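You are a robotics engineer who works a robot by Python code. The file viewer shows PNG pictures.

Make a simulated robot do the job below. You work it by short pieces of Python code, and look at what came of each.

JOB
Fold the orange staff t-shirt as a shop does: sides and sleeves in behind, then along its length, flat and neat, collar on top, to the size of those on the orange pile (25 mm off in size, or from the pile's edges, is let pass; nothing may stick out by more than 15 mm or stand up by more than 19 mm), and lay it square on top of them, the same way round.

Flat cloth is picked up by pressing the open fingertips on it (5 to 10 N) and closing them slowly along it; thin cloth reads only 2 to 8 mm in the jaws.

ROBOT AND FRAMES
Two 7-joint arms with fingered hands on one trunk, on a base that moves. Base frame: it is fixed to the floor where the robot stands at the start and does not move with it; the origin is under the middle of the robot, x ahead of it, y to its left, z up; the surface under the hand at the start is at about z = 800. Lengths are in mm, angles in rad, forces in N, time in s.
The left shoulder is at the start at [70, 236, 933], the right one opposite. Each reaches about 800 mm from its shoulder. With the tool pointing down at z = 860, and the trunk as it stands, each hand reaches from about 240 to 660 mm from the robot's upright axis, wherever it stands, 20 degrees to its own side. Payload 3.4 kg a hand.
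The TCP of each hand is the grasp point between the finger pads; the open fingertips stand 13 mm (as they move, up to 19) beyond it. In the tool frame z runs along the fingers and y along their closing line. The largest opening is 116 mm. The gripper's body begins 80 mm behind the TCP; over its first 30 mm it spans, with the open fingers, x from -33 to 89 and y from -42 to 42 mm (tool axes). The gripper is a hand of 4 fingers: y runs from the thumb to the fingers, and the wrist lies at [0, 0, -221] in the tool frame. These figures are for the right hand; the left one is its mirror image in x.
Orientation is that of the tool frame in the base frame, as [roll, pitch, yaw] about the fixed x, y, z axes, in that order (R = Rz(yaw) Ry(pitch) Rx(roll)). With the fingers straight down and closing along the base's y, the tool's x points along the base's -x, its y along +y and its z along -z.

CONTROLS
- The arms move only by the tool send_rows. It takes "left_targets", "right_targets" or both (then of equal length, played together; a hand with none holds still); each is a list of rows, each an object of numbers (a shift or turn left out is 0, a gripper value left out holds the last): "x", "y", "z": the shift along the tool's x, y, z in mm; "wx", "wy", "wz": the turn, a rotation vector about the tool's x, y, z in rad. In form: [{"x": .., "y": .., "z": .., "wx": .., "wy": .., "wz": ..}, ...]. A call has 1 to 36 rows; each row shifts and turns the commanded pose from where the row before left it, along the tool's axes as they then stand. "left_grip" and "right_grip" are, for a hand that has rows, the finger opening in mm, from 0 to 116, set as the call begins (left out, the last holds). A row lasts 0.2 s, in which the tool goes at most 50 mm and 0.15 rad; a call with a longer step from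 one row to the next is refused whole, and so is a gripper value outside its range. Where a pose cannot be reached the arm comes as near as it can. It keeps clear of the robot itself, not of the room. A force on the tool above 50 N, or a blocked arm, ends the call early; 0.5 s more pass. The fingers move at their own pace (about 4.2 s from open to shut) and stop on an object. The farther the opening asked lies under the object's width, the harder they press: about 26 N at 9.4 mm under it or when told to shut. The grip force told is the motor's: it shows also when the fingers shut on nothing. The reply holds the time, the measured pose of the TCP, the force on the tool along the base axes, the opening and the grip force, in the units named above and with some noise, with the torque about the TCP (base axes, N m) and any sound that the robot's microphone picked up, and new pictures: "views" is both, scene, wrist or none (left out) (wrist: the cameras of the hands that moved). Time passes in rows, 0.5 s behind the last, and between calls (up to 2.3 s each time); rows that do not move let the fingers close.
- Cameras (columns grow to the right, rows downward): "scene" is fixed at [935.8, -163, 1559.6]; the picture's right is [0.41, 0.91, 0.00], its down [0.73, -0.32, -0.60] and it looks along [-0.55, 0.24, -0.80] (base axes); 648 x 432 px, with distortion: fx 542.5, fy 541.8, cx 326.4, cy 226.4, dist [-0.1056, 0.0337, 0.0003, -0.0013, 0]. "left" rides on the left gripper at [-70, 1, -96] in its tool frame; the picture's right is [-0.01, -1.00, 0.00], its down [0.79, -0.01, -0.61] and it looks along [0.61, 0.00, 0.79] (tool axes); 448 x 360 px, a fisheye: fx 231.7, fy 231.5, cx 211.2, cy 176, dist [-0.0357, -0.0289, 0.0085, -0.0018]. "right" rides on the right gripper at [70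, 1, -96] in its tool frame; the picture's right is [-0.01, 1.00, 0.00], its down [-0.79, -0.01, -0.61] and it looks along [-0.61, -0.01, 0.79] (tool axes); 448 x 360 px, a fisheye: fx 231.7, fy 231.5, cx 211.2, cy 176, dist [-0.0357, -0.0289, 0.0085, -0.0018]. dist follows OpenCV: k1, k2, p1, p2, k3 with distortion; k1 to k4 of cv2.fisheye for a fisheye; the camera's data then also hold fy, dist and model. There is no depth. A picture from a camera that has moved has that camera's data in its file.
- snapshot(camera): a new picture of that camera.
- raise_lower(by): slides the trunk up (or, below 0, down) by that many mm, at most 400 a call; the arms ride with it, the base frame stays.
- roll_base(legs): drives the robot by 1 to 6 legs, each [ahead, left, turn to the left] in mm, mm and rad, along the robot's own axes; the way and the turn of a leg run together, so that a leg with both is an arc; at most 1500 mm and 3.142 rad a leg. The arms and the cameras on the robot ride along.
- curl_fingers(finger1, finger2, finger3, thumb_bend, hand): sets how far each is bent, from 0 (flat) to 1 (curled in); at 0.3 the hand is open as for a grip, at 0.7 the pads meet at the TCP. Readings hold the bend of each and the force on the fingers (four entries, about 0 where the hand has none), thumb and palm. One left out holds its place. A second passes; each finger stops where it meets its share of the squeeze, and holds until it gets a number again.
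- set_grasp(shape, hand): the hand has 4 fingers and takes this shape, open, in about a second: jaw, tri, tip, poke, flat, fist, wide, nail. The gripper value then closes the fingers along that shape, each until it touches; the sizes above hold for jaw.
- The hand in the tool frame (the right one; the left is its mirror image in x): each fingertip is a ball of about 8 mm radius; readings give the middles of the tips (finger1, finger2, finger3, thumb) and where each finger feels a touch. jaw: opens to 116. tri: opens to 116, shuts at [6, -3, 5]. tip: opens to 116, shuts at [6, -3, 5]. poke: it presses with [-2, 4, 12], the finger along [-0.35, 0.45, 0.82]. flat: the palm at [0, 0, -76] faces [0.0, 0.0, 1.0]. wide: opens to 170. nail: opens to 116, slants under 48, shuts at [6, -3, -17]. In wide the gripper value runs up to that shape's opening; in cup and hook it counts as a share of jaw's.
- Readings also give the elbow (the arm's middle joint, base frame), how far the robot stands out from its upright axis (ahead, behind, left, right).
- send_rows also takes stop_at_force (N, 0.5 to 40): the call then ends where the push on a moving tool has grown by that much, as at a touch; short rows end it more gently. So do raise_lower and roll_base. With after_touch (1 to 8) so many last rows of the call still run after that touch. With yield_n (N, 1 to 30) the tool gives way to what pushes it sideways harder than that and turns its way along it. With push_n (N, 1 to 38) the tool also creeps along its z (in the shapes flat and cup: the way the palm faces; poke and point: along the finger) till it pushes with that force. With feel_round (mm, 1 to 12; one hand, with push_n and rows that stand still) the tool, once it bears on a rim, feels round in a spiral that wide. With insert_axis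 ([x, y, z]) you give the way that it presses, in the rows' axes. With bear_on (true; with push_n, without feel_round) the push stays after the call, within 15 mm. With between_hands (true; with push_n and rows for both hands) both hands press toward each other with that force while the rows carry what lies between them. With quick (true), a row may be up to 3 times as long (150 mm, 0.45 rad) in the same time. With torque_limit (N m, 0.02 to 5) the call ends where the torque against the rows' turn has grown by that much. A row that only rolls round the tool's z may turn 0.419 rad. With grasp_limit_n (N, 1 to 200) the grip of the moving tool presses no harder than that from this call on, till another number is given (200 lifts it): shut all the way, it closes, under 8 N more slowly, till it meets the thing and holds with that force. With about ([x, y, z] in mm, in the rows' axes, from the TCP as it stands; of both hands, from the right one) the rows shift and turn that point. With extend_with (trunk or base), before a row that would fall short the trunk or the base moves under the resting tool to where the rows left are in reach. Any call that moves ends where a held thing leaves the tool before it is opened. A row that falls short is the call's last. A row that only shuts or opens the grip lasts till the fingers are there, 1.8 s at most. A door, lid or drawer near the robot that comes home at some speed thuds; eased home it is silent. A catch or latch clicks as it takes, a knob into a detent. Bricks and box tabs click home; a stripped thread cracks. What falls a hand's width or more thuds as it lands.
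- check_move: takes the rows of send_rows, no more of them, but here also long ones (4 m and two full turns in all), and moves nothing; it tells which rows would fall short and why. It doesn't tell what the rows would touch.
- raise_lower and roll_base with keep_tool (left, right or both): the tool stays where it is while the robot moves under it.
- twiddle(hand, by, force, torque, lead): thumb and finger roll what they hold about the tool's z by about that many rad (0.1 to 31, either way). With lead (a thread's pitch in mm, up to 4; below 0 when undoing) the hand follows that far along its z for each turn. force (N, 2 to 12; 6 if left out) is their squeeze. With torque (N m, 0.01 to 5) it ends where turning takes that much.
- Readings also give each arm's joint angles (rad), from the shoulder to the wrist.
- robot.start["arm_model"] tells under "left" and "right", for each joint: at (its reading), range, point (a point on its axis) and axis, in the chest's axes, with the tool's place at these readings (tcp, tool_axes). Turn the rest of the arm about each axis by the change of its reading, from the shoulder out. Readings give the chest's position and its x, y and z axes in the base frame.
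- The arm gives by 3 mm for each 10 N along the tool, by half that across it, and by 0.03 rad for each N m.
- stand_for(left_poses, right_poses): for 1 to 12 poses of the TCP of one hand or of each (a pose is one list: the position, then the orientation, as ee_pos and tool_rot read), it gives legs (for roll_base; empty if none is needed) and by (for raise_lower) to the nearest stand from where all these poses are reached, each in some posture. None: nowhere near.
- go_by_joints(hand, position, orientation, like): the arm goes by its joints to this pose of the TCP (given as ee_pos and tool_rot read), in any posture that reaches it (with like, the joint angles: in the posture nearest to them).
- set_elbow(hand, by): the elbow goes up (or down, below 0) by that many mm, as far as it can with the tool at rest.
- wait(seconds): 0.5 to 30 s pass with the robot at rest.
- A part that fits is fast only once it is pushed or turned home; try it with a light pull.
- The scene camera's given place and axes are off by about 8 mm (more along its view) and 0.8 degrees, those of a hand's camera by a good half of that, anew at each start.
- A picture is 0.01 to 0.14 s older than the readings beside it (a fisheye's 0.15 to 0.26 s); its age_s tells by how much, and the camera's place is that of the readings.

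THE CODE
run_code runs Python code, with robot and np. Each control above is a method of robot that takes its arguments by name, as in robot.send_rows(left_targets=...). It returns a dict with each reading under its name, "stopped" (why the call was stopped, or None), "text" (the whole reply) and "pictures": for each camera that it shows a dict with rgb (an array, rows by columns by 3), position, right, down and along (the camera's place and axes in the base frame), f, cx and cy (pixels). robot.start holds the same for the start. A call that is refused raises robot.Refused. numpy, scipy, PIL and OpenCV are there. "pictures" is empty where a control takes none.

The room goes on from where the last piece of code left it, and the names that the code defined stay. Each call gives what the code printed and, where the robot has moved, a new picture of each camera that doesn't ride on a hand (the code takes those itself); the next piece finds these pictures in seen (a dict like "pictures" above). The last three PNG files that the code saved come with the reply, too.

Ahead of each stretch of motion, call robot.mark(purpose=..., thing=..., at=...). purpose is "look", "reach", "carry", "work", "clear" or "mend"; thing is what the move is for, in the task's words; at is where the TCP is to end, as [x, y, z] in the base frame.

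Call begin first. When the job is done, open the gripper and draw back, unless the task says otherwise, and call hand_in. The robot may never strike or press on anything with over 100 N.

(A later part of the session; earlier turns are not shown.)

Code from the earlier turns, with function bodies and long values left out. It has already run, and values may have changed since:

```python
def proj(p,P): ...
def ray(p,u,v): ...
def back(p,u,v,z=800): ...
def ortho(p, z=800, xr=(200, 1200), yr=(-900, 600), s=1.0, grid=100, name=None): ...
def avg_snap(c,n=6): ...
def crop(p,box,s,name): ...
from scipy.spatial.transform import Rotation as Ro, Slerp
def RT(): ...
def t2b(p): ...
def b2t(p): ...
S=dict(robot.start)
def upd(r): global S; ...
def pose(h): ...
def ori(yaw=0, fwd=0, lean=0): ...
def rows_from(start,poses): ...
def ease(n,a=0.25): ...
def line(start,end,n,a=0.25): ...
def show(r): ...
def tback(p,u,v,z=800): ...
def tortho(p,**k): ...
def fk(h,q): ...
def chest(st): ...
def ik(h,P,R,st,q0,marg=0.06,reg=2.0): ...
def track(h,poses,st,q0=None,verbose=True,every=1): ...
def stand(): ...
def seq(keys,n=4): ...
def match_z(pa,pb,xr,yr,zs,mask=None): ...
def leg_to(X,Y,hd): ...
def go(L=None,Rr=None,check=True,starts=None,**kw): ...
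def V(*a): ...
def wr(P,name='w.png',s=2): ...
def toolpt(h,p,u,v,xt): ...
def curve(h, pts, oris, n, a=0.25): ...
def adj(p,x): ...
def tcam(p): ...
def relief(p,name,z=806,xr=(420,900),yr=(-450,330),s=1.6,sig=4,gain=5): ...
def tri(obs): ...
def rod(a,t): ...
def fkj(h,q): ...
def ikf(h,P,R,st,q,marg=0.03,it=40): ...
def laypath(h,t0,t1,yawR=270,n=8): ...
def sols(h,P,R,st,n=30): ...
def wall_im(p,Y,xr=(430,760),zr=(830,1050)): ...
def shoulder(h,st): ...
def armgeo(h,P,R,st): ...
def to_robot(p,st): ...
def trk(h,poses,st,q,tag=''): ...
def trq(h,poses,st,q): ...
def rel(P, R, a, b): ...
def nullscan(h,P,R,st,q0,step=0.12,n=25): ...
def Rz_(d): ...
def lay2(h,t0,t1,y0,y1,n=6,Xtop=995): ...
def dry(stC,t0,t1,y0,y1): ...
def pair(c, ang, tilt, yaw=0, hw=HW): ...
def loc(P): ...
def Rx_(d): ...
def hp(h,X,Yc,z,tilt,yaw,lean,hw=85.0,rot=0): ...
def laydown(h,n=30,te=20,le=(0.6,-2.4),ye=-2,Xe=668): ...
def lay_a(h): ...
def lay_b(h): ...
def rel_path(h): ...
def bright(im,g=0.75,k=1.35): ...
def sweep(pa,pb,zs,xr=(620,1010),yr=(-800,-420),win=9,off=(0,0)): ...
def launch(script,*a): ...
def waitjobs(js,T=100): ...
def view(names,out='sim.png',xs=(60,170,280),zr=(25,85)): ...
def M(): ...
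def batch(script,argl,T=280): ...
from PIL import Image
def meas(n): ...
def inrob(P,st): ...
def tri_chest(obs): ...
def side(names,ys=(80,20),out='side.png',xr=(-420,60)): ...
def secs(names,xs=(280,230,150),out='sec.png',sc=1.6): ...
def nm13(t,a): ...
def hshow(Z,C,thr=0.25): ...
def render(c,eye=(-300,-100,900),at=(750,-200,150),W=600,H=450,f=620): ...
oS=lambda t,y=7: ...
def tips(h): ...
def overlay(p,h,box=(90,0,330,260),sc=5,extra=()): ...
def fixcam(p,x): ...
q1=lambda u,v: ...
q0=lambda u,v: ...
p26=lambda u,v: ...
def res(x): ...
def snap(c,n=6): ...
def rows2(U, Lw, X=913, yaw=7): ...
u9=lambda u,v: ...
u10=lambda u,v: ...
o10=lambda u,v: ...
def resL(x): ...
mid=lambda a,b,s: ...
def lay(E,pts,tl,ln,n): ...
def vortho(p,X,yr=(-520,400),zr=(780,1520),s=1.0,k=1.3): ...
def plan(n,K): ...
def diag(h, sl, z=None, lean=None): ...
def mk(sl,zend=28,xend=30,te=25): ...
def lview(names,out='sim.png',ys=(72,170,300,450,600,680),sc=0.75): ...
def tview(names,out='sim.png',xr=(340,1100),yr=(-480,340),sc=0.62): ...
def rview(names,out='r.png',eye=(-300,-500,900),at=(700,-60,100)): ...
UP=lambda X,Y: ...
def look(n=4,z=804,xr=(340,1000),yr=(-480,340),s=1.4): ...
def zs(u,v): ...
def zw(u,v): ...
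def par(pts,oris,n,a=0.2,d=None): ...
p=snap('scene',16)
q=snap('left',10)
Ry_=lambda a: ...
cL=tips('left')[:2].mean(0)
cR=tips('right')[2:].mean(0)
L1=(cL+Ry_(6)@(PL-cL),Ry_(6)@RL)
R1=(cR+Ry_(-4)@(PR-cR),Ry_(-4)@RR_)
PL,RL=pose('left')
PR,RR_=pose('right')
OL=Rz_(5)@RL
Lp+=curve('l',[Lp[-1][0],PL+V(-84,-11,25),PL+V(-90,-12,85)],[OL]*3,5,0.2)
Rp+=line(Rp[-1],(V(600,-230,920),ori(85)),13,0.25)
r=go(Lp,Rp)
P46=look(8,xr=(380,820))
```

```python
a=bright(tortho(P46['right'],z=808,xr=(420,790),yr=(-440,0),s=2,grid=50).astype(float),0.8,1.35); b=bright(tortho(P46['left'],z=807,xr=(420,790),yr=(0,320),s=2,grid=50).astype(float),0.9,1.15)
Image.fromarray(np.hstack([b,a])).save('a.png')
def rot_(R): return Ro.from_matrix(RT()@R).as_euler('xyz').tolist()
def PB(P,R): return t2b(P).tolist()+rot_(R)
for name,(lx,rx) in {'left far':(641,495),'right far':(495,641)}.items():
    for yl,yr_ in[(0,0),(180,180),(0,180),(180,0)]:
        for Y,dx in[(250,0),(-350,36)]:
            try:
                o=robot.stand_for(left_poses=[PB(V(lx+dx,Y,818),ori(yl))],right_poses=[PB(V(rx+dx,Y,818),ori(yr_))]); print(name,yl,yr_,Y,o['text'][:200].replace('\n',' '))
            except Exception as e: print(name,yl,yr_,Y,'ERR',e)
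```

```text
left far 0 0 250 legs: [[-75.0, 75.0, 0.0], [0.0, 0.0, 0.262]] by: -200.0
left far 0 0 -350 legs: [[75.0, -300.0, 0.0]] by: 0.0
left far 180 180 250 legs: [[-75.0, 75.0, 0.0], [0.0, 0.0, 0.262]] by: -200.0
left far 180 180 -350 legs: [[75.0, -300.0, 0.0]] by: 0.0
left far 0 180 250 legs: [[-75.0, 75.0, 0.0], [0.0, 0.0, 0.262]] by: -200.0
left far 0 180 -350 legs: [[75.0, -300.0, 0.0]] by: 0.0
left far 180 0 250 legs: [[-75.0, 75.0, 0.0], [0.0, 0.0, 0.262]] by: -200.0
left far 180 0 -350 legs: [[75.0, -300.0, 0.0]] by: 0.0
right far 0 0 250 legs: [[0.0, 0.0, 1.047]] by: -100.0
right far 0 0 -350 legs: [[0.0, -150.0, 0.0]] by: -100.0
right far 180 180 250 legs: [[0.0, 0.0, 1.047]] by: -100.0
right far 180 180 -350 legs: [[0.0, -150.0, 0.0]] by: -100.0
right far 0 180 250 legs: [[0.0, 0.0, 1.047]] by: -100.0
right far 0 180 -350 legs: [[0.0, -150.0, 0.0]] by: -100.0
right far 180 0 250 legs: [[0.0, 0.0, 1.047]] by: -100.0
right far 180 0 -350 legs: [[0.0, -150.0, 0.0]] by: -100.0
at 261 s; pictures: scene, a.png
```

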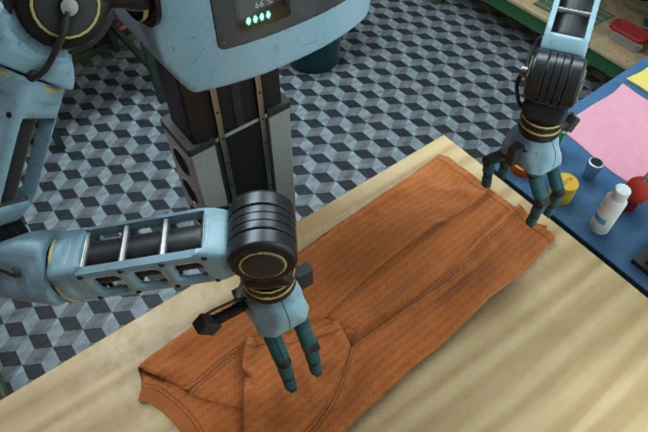

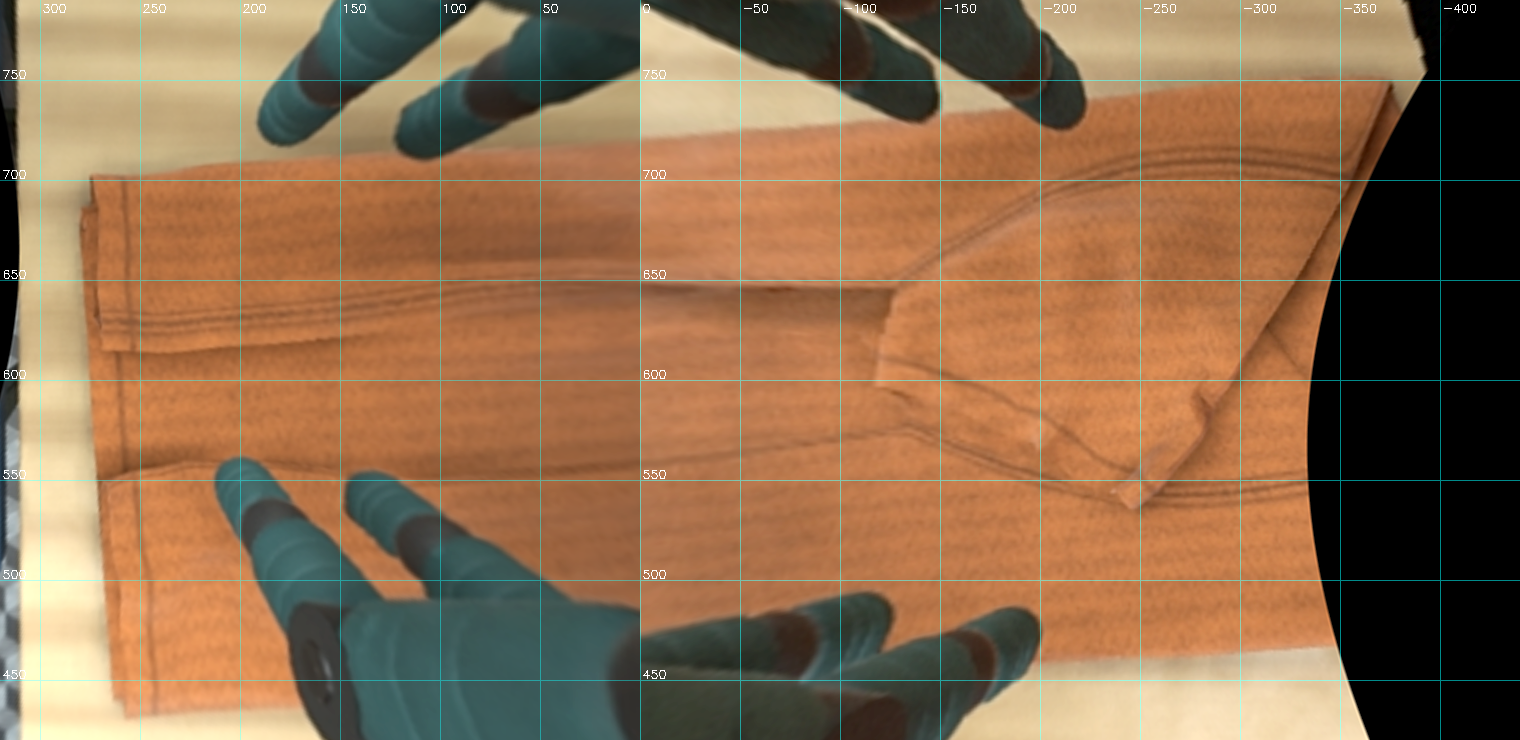

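```python
def segd(a,b,c,d,n=9):
    t=np.linspace(0,1,n)[:,None]; A=a+(b-a)*t; B=c+(d-c)*t; return np.linalg.norm(A[:,None]-B[None],axis=2).min()
def chestd(a,b,st):
    c,Rz=chest(st); t=np.linspace(0,1,9)[:,None]; P=(a+(b-a)*t-c)@Rz; lo=np.array([-150,-165,-200]); hi=np.array([110,165,90]); return np.linalg.norm(P-np.clip(P,lo,hi),axis=1).min()
def pair(Lp,Rp,st,qL,qR):
    eL=eR=0; dm=dc=1e9
    for (PL,RL),(PR,RR) in zip(Lp,Rp):
        qL,e1,a=ikf('left',PL,RL,st,qL); qR,e2,b=ikf('right',PR,RR,st,qR); eL=max(eL,e1); eR=max(eR,e2)
        wl=PL-221*RL[:,2]; wr_=PR-221*RR[:,2]; sl=[(shoulder('left',st),a[3]),(a[3],wl),(wl,PL)]; sr=[(shoulder('right',st),b[3]),(b[3],wr_),(wr_,PR)]
        dm=min(dm,min(segd(*x,*y) for x in sl for y in sr)); dc=min(dc,min(chestd(x[0]+(x[1]-x[0])*f,x[1],st) for x,f in[(sl[0],.5),(sl[1],0),(sr[0],.5),(sr[1],0)]))
    return qL,qR,round(eL),round(eR),round(dm),round(dc),a[3].round(),b[3].round()
AX=V(np.sin(np.radians(3.8)),-np.cos(np.radians(3.8)),0); CR=V(np.cos(np.radians(3.8)),np.sin(np.radians(3.8)),0); H0=V(567,270,0)
def hem(s,z,yl=180,yr=180,ln=0,hw=(74,82)):
    c=H0+AX*s+V(0,0,z); return (c-CR*hw[0],Rz_(3.8)@ori(yl,0,ln)),(c+CR*hw[1],Rz_(3.8)@ori(yr,0,ln))
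qL0=np.array(S['left_joint angles']); qR0=np.array(S['right_joint angles'])
def tr2(a,b,n): return line(a[0],b[0],n,0),line(a[1],b[1],n,0)
for stA in[(230,60,25,1200),(260,0,35,1200),(270,-30,45,1200),(240,30,35,1150),(240,30,35,1280),(285,-50,50,1280)]:
    s0=stand(); cur=(rel(*pose('left'),s0,stA),rel(*pose('right'),s0,stA))
    o=pair(*tr2(cur,hem(25,860),10),stA,qL0,qR0); o1=pair(*tr2(hem(25,818),hem(25,818),1),stA,*o[:2]); o2=pair(*tr2(hem(25,818),hem(200,950),5),stA,*o1[:2])
    print(stA,'pinch',o1[2:],o1[0].round(1),o1[1].round(1),'lift',o2[2:6])
    for dY in(-250,-330):
        stB=(stA[0]-dY*0.066,stA[1]+dY,stA[2],stA[3]); o3=pair(*tr2(hem(200-dY,950),hem(625,830),5),stB,*o2[:2]); o4=pair(*tr2(hem(625,830),hem(690,828),2),stB,*o3[:2]); print('    ',dY,o3[2:6],o4[2:],o4[0].round(1),o4[1].round(1))
```

```text
(230, 60, 25, 1200) pinch (0, 0, 152, 105, array([ 350.,  504., 1088.]), array([ 601.,  -50., 1031.])) [ 1.1  0.5 -1.7  2.1 -2.1  1.5  2.8] [ 0.9  0.2 -1.2  1.4 -2.3  1.7 -0.2] lift (11, 0, 153, 80)
     -250 (100, 0, 136, 19) (191, 0, 132, 14, array([363., -14., 980.]), array([ 543., -615., 1221.])) [ 0.4 -0.4 -1.4  1.3 -2.7  1.9  2.8] [ 0.2  1.7 -0.8  2.2 -1.8  1.  -0.6]
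     -330 (6, 0, 144, 43) (108, 0, 138, 43, array([ 424.,  -68., 1022.]), array([ 568., -676., 1140.])) [ 0.8 -0.4 -1.6  1.3 -2.3  1.7  3. ] [ 0.3  1.4 -0.8  2.2 -2.   1.3 -0.4]
(260, 0, 35, 1200) pinch (0, 0, 156, 107, array([ 297.,  465., 1097.]), array([ 646.,  -54., 1027.])) [ 1.2  0.6 -1.7  2.1 -2.1  1.4  2.6] [ 0.8  0.2 -1.1  1.4 -2.3  1.7 -0. ] lift (0, 0, 156, 95)
     -250 (93, 0, 153, 9) (86, 0, 151, 0, array([332., -77., 966.]), array([ 635., -611., 1273.])) [ 0.3 -0.4 -1.6  1.5 -2.8  1.7  2.7] [ 0.1  1.9 -0.9  2.4 -2.   0.8 -0.2]
     -330 (0, 0, 155, 60) (65, 0, 153, 26, array([ 389., -120.,  996.]), array([ 655., -690., 1172.])) [ 0.6 -0.4 -1.6  1.5 -2.5  1.8  2.9] [ 0.2  1.5 -0.8  2.4 -2.1  1.2 -0.1]
(270, -30, 45, 1200) pinch (0, 0, 156, 119, array([ 258.,  422., 1098.]), array([ 677.,  -53., 1022.])) [ 1.2  0.4 -1.7  1.9 -2.   1.4  2.4] [ 0.8  0.3 -1.1  1.5 -2.3  1.7  0.1] lift (0, 0, 156, 99)
     -250 (41, 6, 146, 0) (80, 2, 153, 0, array([ 304., -107.,  963.]), array([ 690., -564., 1314.])) [ 0.3 -0.4 -1.6  1.6 -2.8  1.7  2.6] [ 0.   2.1 -1.1  2.5 -2.1  0.6  0.1]
     -330 (0, 0, 156, 57) (61, 0, 156, 19, array([ 350., -147.,  986.]), array([ 718., -652., 1237.])) [ 0.5 -0.4 -1.7  1.5 -2.5  1.9  2.7] [-0.   1.8 -0.7  2.5 -2.1  1.   0.1]
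(240, 30, 35, 1150) pinch (0, 0, 156, 121, array([ 312.,  482., 1066.]), array([647., -50., 989.])) [ 1.2  0.5 -1.6  2.1 -1.9  1.5  2.6] [ 0.9  0.3 -1.   1.6 -2.2  1.8 -0. ] lift (1, 0, 156, 84)
     -250 (140, 0, 119, 25) (179, 0, 131, 19, array([363., -12., 945.]), array([ 572., -591., 1265.])) [ 0.6 -0.4 -1.6  1.6 -2.4  1.8  2.9] [ 0.4  2.1 -1.   2.4 -1.7  0.8 -0.5]
     -330 (40, 0, 153, 59) (126, 0, 132, 49, array([408., -63., 987.]), array([ 617., -672., 1191.])) [ 0.8 -0.4 -1.6  1.5 -2.1  1.8  3. ] [ 0.4  1.8 -0.9  2.4 -1.8  1.1 -0.3]
(240, 30, 35, 1280) pinch (0, 0, 154, 107, array([ 297.,  454., 1129.]), array([ 617.,  -49., 1086.])) [ 1.   0.4 -1.7  1.8 -2.2  1.3  2.5] [ 0.7  0.3 -1.2  1.3 -2.4  1.5 -0.1] lift (0, 0, 155, 83)
     -250 (82, 0, 151, 0) (108, 0, 150, 0, array([ 309.,  -49., 1045.]), array([ 622., -588., 1288.])) [ 0.3 -0.4 -1.6  1.3 -2.8  1.4  2.7] [ 0.1  1.7 -1.   2.1 -2.1  0.7 -0.3]
     -330 (20, 0, 152, 9) (81, 0, 151, 0, array([ 320., -125., 1047.]), array([ 633., -656., 1224.])) [ 0.3 -0.4 -1.6  1.2 -2.8  1.6  2.6] [ 0.2  1.4 -1.   2.1 -2.2  1.  -0.2]
(285, -50, 50, 1280) pinch (0, 0, 156, 114, array([ 241.,  377., 1140.]), array([ 678.,  -50., 1082.])) [ 1.   0.4 -1.8  1.7 -2.1  1.3  2.2] [ 0.7  0.3 -1.1  1.4 -2.4  1.5  0.1] lift (0, 0, 156, 93)
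     -250 (19, 0, 156, 0) (59, 0, 156, 0, array([ 298., -133., 1041.]), array([ 750., -557., 1312.])) [ 0.2 -0.4 -1.7  1.4 -2.8  1.6  2.5] [-0.1  1.8 -1.1  2.3 -2.6  0.6  0.4]
     -330 (0, 0, 156, 51) (9, 0, 156, 0, array([ 312., -202., 1045.]), array([ 754., -639., 1246.])) [ 0.3 -0.4 -1.6  1.3 -2.8  1.7  2.4] [-0.   1.5 -1.   2.3 -2.4  0.9  0.3]
at 261 s; pictures: none, as the robot has not moved
```

```python
def hem(s,z,yl=0,yr=0,ln=0,hw=(80,74)):
    c=H0+AX*s+V(0,0,z); return (c+CR*hw[0],Rz_(3.8)@ori(yl,0,ln)),(c-CR*hw[1],Rz_(3.8)@ori(yr,0,ln))
for yr_ in(0,180):
  for stA in[(150,170,0,1200),(150,220,-15,1200),(130,260,-25,1200),(150,170,0,1100),(150,220,-15,1100),(170,120,10,1150)]:
    s0=stand(); cur=(rel(*pose('left'),s0,stA),rel(*pose('right'),s0,stA)); hh=lambda s,z:hem(s,z,0,yr_)
    o=pair(*tr2(cur,hh(25,860),10),stA,qL0,qR0); o1=pair(*tr2(hh(25,818),hh(25,818),1),stA,*o[:2]); o2=pair(*tr2(hh(25,818),hh(160,940),5),stA,*o1[:2])
    print(yr_,stA,'pinch',o1[2:],o1[0].round(1),o1[1].round(1),'lift',o2[2:6])
    for dY in(-380,):
        stB=(stA[0]-dY*0.066,stA[1]+dY,stA[2],stA[3]); o3=pair(*tr2(hh(160-dY,940),hh(625,830),5),stB,*o2[:2]); o4=pair(*tr2(hh(625,830),hh(690,828),2),stB,*o3[:2]); print('    ',dY,o3[2:6],o4[2:],o4[0].round(1),o4[1].round(1))
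```

```text
0 (150, 170, 0, 1200) pinch (0, 0, 134, 67, array([ 481.,  483., 1144.]), array([381., -36., 977.])) [ 1.4  0.4 -1.8  1.4 -1.7  1.2 -0.5] [ 0.6 -0.  -1.1  1.6 -2.6  1.9  2.7] lift (0, 0, 135, 76)
     -380 (25, 0, 124, 73) (80, 0, 129, 72, array([ 476., -100., 1111.]), array([ 358., -667., 1077.])) [ 1.2 -0.4 -1.5  0.6 -2.   1.3 -0.4] [ 0.6  1.  -1.1  2.1 -2.1  1.5  2.5]
0 (150, 220, -15, 1200) pinch (0, 0, 147, 51, array([ 540.,  512., 1152.]), array([322.,  -4., 980.])) [ 1.4  0.7 -1.8  1.6 -1.7  1.2 -0.2] [ 0.6 -0.1 -1.2  1.5 -2.7  1.9  2.5] lift (0, 0, 148, 60)
     -380 (0, 0, 135, 87) (36, 0, 130, 75, array([ 500., -133., 1127.]), array([ 298., -610., 1053.])) [ 1.3 -0.4 -1.6  0.4 -1.8  1.3 -0.4] [ 0.8  0.7 -1.1  1.9 -2.1  1.6  2.2]
0 (130, 260, -25, 1200) pinch (0, 0, 150, 40, array([ 557.,  517., 1156.]), array([272.,  38., 990.])) [ 1.4  0.8 -1.8  1.7 -1.7  1.2 -0.2] [ 0.6 -0.3 -1.1  1.4 -2.7  1.8  2.3] lift (0, 0, 150, 48)
     -380 (0, 0, 138, 98) (56, 0, 123, 75, array([ 480., -150., 1129.]), array([ 259., -544., 1042.])) [ 1.3 -0.4 -1.7  0.1 -1.5  1.3 -0.6] [ 0.8  0.5 -1.1  1.6 -2.2  1.6  2. ]
0 (150, 170, 0, 1100) pinch (0, 0, 134, 90, array([ 481.,  501., 1088.]), array([443., -42., 936.])) [ 1.5  0.5 -1.7  1.5 -1.6  1.4 -0.4] [ 0.9  0.  -1.2  1.8 -2.2  2.   3. ] lift (0, 19, 135, 103)
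     -380 (10, 6, 127, 80) (65, 0, 131, 79, array([ 491., -100., 1064.]), array([ 374., -679., 1023.])) [ 1.4 -0.4 -1.5  0.7 -1.8  1.5 -0.4] [ 0.9  1.1 -1.1  2.3 -1.8  1.7  2.6]
0 (150, 220, -15, 1100) pinch (0, 0, 147, 86, array([ 538.,  530., 1091.]), array([396., -37., 959.])) [ 1.5  0.7 -1.7  1.8 -1.6  1.4 -0.2] [ 1.  -0.1 -1.3  1.7 -2.1  1.9  2.8] lift (0, 0, 148, 94)
     -380 (0, 0, 143, 101) (23, 0, 130, 80, array([ 510., -136., 1075.]), array([ 319., -632., 1014.])) [ 1.5 -0.4 -1.6  0.4 -1.7  1.5 -0.4] [ 1.1  0.8 -1.2  2.  -1.9  1.7  2.4]
0 (170, 120, 10, 1150) pinch (0, 2, 125, 74, array([ 453.,  471., 1115.]), array([450., -45., 939.])) [ 1.5  0.3 -1.8  1.4 -1.6  1.3 -0.6] [ 0.6  0.  -1.1  1.7 -2.5  2.   3. ] lift (0, 49, 127, 89)
     -380 (28, 36, 124, 76) (85, 0, 129, 75, array([ 478.,  -99., 1077.]), array([ 422., -705., 1039.])) [ 1.3 -0.4 -1.5  0.8 -1.9  1.4 -0.4] [ 0.4  1.1 -0.8  2.4 -2.1  1.7  2.8]
180 (150, 170, 0, 1200) pinch (0, 0, 134, 89, array([ 481.,  483., 1144.]), array([ 427.,  -56., 1016.])) [ 1.4  0.4 -1.8  1.4 -1.7  1.2 -0.5] [ 0.8  0.1 -1.4  1.6 -2.3  1.7 -0.2] lift (0, 0, 135, 100)
     -380 (25, 0, 124, 73) (80, 0, 129, 72, array([ 476., -100., 1111.]), array([ 358., -667., 1077.])) [ 1.2 -0.4 -1.5  0.6 -2.   1.3 -0.4] [ 0.6  1.  -1.1  2.1 -2.1  1.5 -0.6]
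180 (150, 220, -15, 1200) pinch (0, 0, 147, 79, array([ 540.,  512., 1152.]), array([ 371.,  -38., 1025.])) [ 1.4  0.7 -1.8  1.6 -1.7  1.2 -0.2] [ 0.8 -0.1 -1.4  1.5 -2.3  1.7 -0.4] lift (0, 0, 148, 89)
     -380 (0, 0, 135, 87) (36, 0, 130, 75, array([ 500., -133., 1127.]), array([ 300., -613., 1059.])) [ 1.3 -0.4 -1.6  0.4 -1.8  1.3 -0.4] [ 0.8  0.8 -1.2  1.9 -2.1  1.6 -0.9]
180 (130, 260, -25, 1200) pinch (0, 0, 150, 72, array([ 557.,  517., 1156.]), array([ 318.,   -8., 1038.])) [ 1.4  0.8 -1.8  1.7 -1.7  1.2 -0.2] [ 0.9 -0.2 -1.5  1.4 -2.3  1.6 -0.6] lift (0, 0, 150, 82)
     -380 (0, 0, 138, 98) (56, 0, 123, 75, array([ 480., -150., 1129.]), array([ 264., -555., 1060.])) [ 1.3 -0.4 -1.7  0.1 -1.5  1.3 -0.6] [ 0.9  0.5 -1.2  1.6 -2.1  1.6 -1.1]
180 (150, 170, 0, 1100) pinch (0, 0, 134, 100, array([ 481.,  501., 1088.]), array([460., -52., 961.])) [ 1.5  0.5 -1.7  1.5 -1.6  1.4 -0.4] [ 1.   0.  -1.3  1.8 -2.1  1.9 -0.1] lift (0, 0, 135, 107)
     -380 (10, 0, 127, 80) (65, 0, 131, 79, array([ 491., -100., 1064.]), array([ 376., -681., 1032.])) [ 1.4 -0.4 -1.5  0.7 -1.8  1.5 -0.4] [ 1.   1.1 -1.1  2.3 -1.8  1.7 -0.5]
180 (150, 220, -15, 1100) pinch (0, 0, 147, 89, array([ 538.,  530., 1091.]), array([401., -41., 968.])) [ 1.5  0.7 -1.7  1.8 -1.6  1.4 -0.2] [ 1.  -0.1 -1.3  1.7 -2.1  1.9 -0.3] lift (0, 0, 148, 98)
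     -380 (0, 0, 143, 101) (23, 0, 130, 80, array([ 510., -136., 1075.]), array([ 319., -632., 1015.])) [ 1.5 -0.4 -1.6  0.4 -1.7  1.5 -0.4] [ 1.1  0.8 -1.2  2.  -1.9  1.7 -0.8]
180 (170, 120, 10, 1150) pinch (0, 0, 125, 93, array([ 453.,  471., 1115.]), array([490., -58., 974.])) [ 1.5  0.3 -1.8  1.4 -1.6  1.3 -0.6] [ 0.8  0.1 -1.3  1.7 -2.3  1.8 -0. ] lift (0, 0, 127, 102)
     -380 (28, 0, 124, 76) (85, 0, 129, 75, array([ 478.,  -99., 1077.]), array([ 439., -710., 1076.])) [ 1.3 -0.4 -1.5  0.8 -1.9  1.4 -0.4] [ 0.8  1.2 -1.2  2.4 -2.   1.5 -0.3]
at 261 s; pictures: none, as the robot has not moved
```

```python
stA=(122,190,-15,1135); s0=stand()
def hem(s,z,ln=0):
    c=H0+AX*s+V(0,0,z); return (c+CR*85,Rz_(3.8)@ori(0,0,ln)),(c-CR*75,Rz_(3.8)@ori(0,0,ln))
HV=hem(39,868); pre=[rel(*p,stA,s0) for p in HV]
Lp=line(pose('left'),pre[0],16,0.2); Rp=curve('r',[pose('right')[0],V(640,-90,1000),pre[1][0]],[pose('right')[1],mid(pose('right')[1],pre[1][1],0.5),pre[1][1]],16,0.2)
o=pair(Lp,Rp,s0,np.array(S['left_joint angles']),np.array(S['right_joint angles'])); print(pre[0][0].round(),pre[1][0].round(),o)
o1=pair(*tr2(hem(39,818),hem(130,960),4),stA,*o[:2]); print(o1)
stB=(stA[0]+26,stA[1]-395,-15,1135); o2=pair(*tr2(hem(525,960),hem(625,830),4),stB,*o1[:2]); print(o2); print(pair(*tr2(hem(625,830),hem(700,826),3),stB,*o2[:2]))
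print(robot.check_move(left_targets=rows_from(pose('left'),Lp),right_targets=rows_from(pose('right'),Rp))['text'][:500])
```

```text
[ 785.  136. 1033.] [ 634.   84. 1033.] (array([ 1.57348824,  0.74742178, -1.71582592,  1.64956325, -1.57783685,
        1.42904628, -0.34047323]), array([ 0.95143968, -0.21563685, -1.18882223,  1.49338934, -2.26832236,
        1.95447835,  2.68896547]), 0, 0, 146, 74, array([ 575.,  353., 1298.]), array([ 579., -200., 1158.]))
(array([ 1.70119233,  0.43932869, -1.61743719,  1.38694496, -1.45414141,
        1.60227183, -0.29613923]), array([ 1.28041018,  0.09043275, -1.16619331,  1.72817015, -1.81659276,
        1.97598223,  2.77066533]), 0, 0, 147, 79, array([ 526.,  419., 1169.]), array([ 390., -125., 1068.]))
(array([ 1.4661579 ,  0.00804138, -1.71127018,  0.85619006, -1.55541345,
        1.39678412, -0.38883901]), array([ 1.05859054,  0.45111316, -1.28783844,  1.83806379, -2.00214895,
        1.7258285 ,  2.52992898]), 0, 0, 142, 110, array([ 536.,  -92., 1103.]), array([ 355., -603., 1016.]))
(array([ 1.40336646, -0.37143   , -1.69071302,  0.10779952, -1.53704514,
        1.41106026, -0.65448498]), array([ 1.04508359,  0.65201951, -1.24447831,  1.86202906, -1.96643524,
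        1.67630938,  2.36331601]), 72, 0, 122, 79, array([ 480., -180., 1092.]), array([ 321., -646., 1026.]))
every row is in reach
left fingertips at the last pose, as now bent (base frame): [[723.0, 365.0, 1028.0], [691.0, 344.0, 1029.0], [745.0, 260.0, 1028.0], [777.0, 281.0, 1029.0]]
right fingertips at the last pose, as now bent (base frame): [[549.0, 272.0, 1031.0], [581.0, 293.0, 1030.0], [651.0, 181.0, 1029.0], [619.0, 161.0, 1029.0]]
at 261 s; pictures: scene
```

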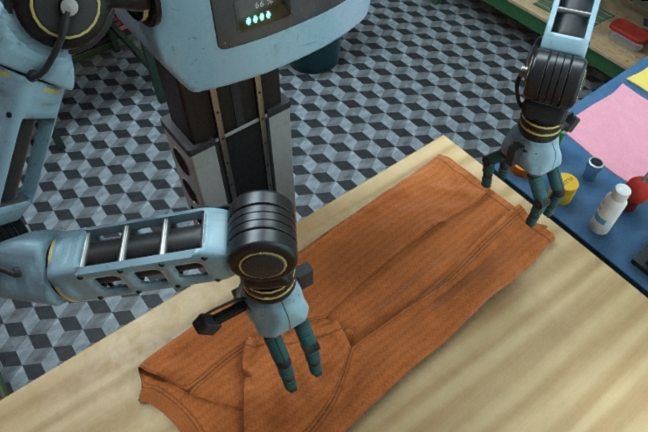

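```python
robot.mark(purpose='reach',thing='orange staff t-shirt',at=t2b(HV[1][0]).round().tolist())
r=go(Lp,Rp,left_grip=42,right_grip=42)
if r:
    s0=stand(); l1=[-150.0,0.0,0.0]; h0=np.radians(s0[2]); X1,Y1=s0[0]-150*np.cos(h0),s0[1]-150*np.sin(h0)
    phi=np.radians(stA[2])-h0; D=np.array([[np.cos(h0),np.sin(h0)],[-np.sin(h0),np.cos(h0)]])@np.array([stA[0]-X1,stA[1]-Y1]); a=np.linalg.solve(np.array([[np.sin(phi),-(1-np.cos(phi))],[1-np.cos(phi),np.sin(phi)]])/phi,D)
    show(upd(robot.roll_base(legs=[l1,[float(a[0]),float(a[1]),float(phi)]])))
    if S.get('stopped') is None: show(upd(robot.raise_lower(by=float(stA[3]-stand()[3]))))
P47=look(8,xr=(380,820))
a=bright(tortho(P47['right'],z=807,xr=(410,730),yr=(120,320),s=3,grid=20).astype(float),0.8,1.35); b=bright(tortho(P47['left'],z=807,xr=(410,730),yr=(120,320),s=3,grid=20).astype(float),0.9,1.15)
Image.fromarray(np.hstack([b,a])).save('b.png'); print(tips('left').round(),tips('right').round())
```

```text
stopped: None t 265.5
left T [ 786.   137.5 1033. ] z_t [-0.   -0.01 -1.  ] y_t [-0.33  0.94 -0.  ] F [-0.5  0.5 -0.4] w 41.5 gf 0.0 elb [ 572.  353. 1296.] q [1.566, 0.757, -1.698, 1.656, -1.583, 1.44, -0.339]
right T [ 635.9   84.  1034.8] z_t [-0.    0.01 -1.  ] y_t [-0.33  0.94  0.01] F [ 0.  -1.1 -0.1] w 40.9 gf 0.0 elb [ 604. -217. 1198.] q [1.15, -0.154, -1.347, 1.501, -2.019, 1.801, 2.796]
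base T [284.9 -50.8] 0.5 chest z 1300.7 out [590.0, 260.0, 470.0, 300.0]
stopped: None t 269.2
left T [ 655.1  235.7 1033.2] z_t [-0. -0. -1.] y_t [-0.07  1.   -0.  ] F [ 0.1 -0.3  0. ] w 41.5 gf 0.1 elb [ 508.  501. 1296.] q [1.566, 0.754, -1.698, 1.655, -1.583, 1.44, -0.337]
right T [ 496.2  224.6 1034.8] z_t [ 0.    0.01 -1.  ] y_t [-0.06  1.    0.01] F [-0.1 -1.  -0.4] w 40.9 gf 0.1 elb [ 385.  -55. 1198.] q [1.15, -0.152, -1.347, 1.504, -2.019, 1.801, 2.798]
base T [126.3 190.4] -15.1 chest z 1300.6 out [590.0, 260.0, 470.0, 300.0]
stopped: None t 271.6
left T [655.2 236.6 868.5] z_t [-0. -0. -1.] y_t [-0.07  1.   -0.  ] F [ 0.1 -0.1  0.2] w 41.5 gf 0.0 elb [ 508.  502. 1130.] q [1.566, 0.756, -1.693, 1.656, -1.583, 1.443, -0.339]
right T [496.1 225.2 870. ] z_t [ 0.    0.01 -1.  ] y_t [-0.06  1.    0.01] F [ 0.1 -0.5  0.4] w 40.9 gf 0.1 elb [ 385.  -55. 1033.] q [1.152, -0.152, -1.344, 1.504, -2.019, 1.805, 2.798]
base T [126.3 190.4] -15.1 chest z 1134.9 out [590.0, 260.0, 470.0, 300.0]
[[672. 268. 863.]
 [634. 264. 865.]
 [638. 206. 863.]
 [675. 208. 864.]] [[476. 253. 865.]
 [513. 256. 865.]
 [516. 198. 865.]
 [479. 195. 865.]]
at 272 s; pictures: scene, s.png, a.png, b.png
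```

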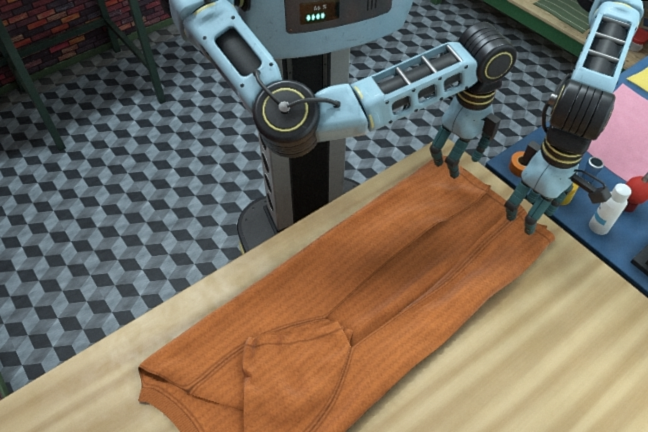

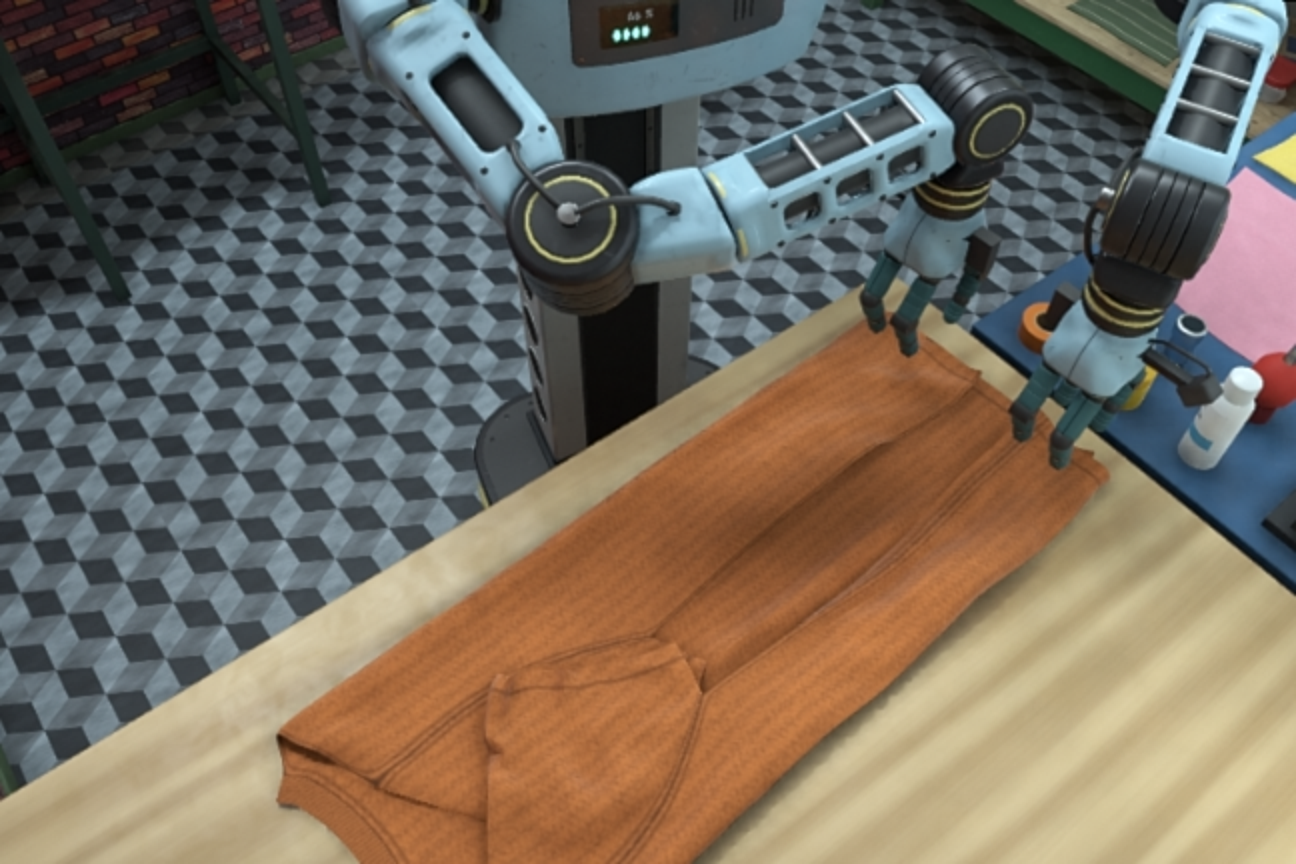

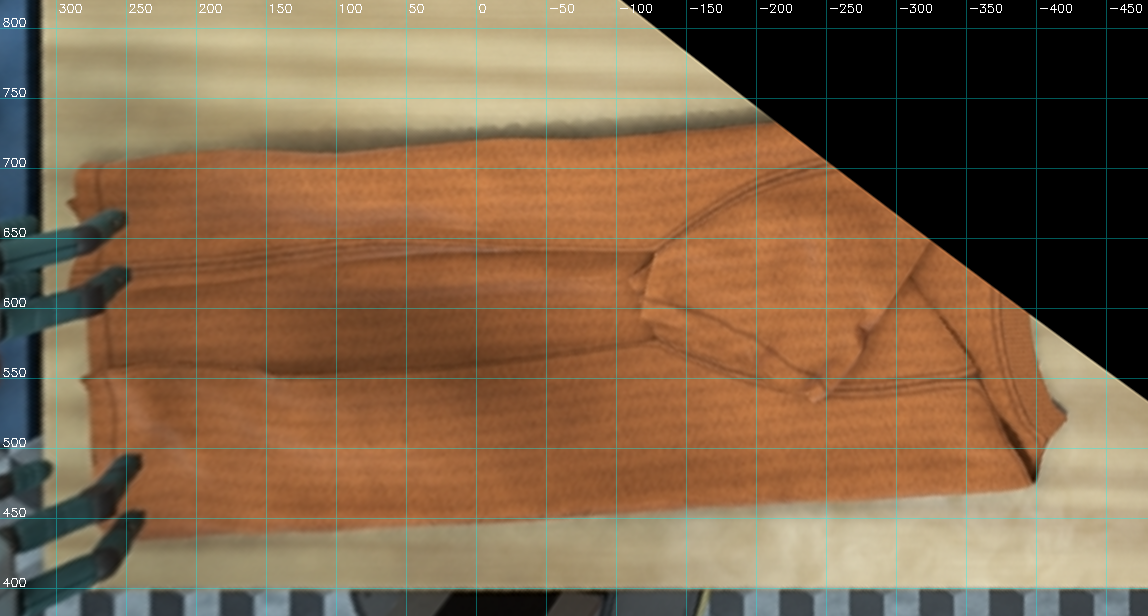

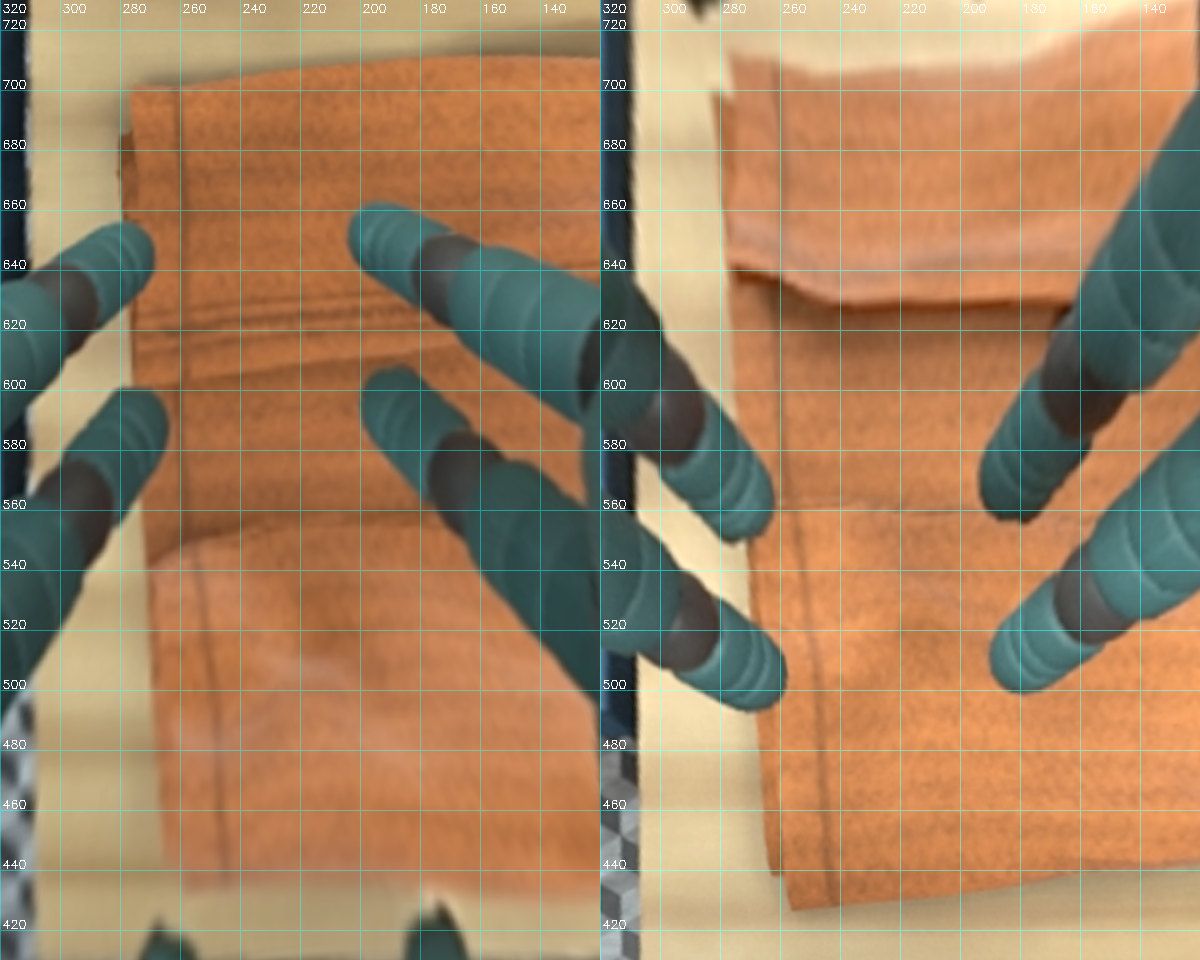

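```python
robot.mark(purpose='reach',thing='orange staff t-shirt',at=t2b([496,205,818]).round().tolist())
PL,RL=pose('left'); PR,RR_=pose('right'); O=Rz_(3.8)@ori(0)
r=go(line((PL,RL),(V(655,238,821),O),4,0),line((PR,RR_),(V(494,227,821),O),4,0))
Z=[dict(x=0)]*6
r=upd(robot.send_rows(left_targets=Z,right_targets=Z,push_n=7)); show(r)
if 4<S['left_ft_force'][2]<12 and 4<S['right_ft_force'][2]<12:
    Z=[dict(y=-2.75)]*7+[dict(y=-1.0)]+[dict(x=0)]*2
    r=upd(robot.send_rows(left_targets=Z,right_targets=Z,left_grip=0,right_grip=0,push_n=7)); show(r)
print(tips('left').round(),tips('right').round())
P48=look(6,xr=(380,820))
```

```text
stopped: None t 272.9
left T [654.7 237.5 820.6] z_t [-0.  0. -1.] y_t [-0.07  1.    0.  ] F [ 0.3 -0.3  1.6] w 41.5 gf 0.1 elb [ 509.  497. 1111.] q [1.482, 0.733, -1.731, 1.618, -1.651, 1.358, -0.339]
right T [494.1 227.1 820.5] z_t [-0.  0. -1.] y_t [-0.07  1.    0.  ] F [-0.7 -0.5  1.4] w 40.9 gf 0.1 elb [ 376.  -55. 1015.] q [1.087, -0.143, -1.428, 1.457, -2.075, 1.707, 2.766]
base T [126.3 190.4] -15.1 chest z 1135.2 out [590.0, 260.0, 470.0, 290.0]
stopped: None t 274.7
left T [654.7 237.7 819.2] z_t [ 0.    0.01 -1.  ] y_t [-0.07  1.    0.01] F [ 1.6 -1.1  6.4] w 41.9 gf 0.1 elb [ 509.  496. 1110.] q [1.478, 0.733, -1.733, 1.616, -1.656, 1.354, -0.339]
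right T [493.6 226.8 817.9] z_t [-0.    0.01 -1.  ] y_t [-0.07  1.    0.01] F [-0.2 -1.3  6.6] w 42.8 gf 0.1 elb [ 376.  -55. 1014.] q [1.084, -0.141, -1.433, 1.456, -2.079, 1.698, 2.763]
base T [126.3 190.4] -15.1 chest z 1135.2 out [590.0, 260.0, 470.0, 300.0]
stopped: None t 277.4
left T [655.2 216.5 819.7] z_t [-0.    0.01 -1.  ] y_t [-0.06  1.    0.01] F [-0.1 -1.3  6.5] w 0.0 gf 25.6 elb [ 515.  479. 1108.] q [1.475, 0.665, -1.724, 1.566, -1.649, 1.363, -0.325]
right T [495.1 205.7 818.9] z_t [ 0.    0.01 -1.  ] y_t [-0.07  1.    0.01] F [-0.  -1.   5.2] w 0.0 gf 26.5 elb [ 375.  -75. 1012.] q [1.084, -0.072, -1.422, 1.52, -2.072, 1.705, 2.752]
base T [126.3 190.4] -15.1 chest z 1135.1 out [600.0, 260.0, 450.0, 290.0]
[[673. 237. 816.]
 [635. 230. 815.]
 [636. 210. 815.]
 [674. 219. 816.]] [[475. 217. 814.]
 [514. 218. 815.]
 [515. 200. 814.]
 [478. 198. 815.]]
at 278 s; pictures: scene, w.png, s.png, a.png
```

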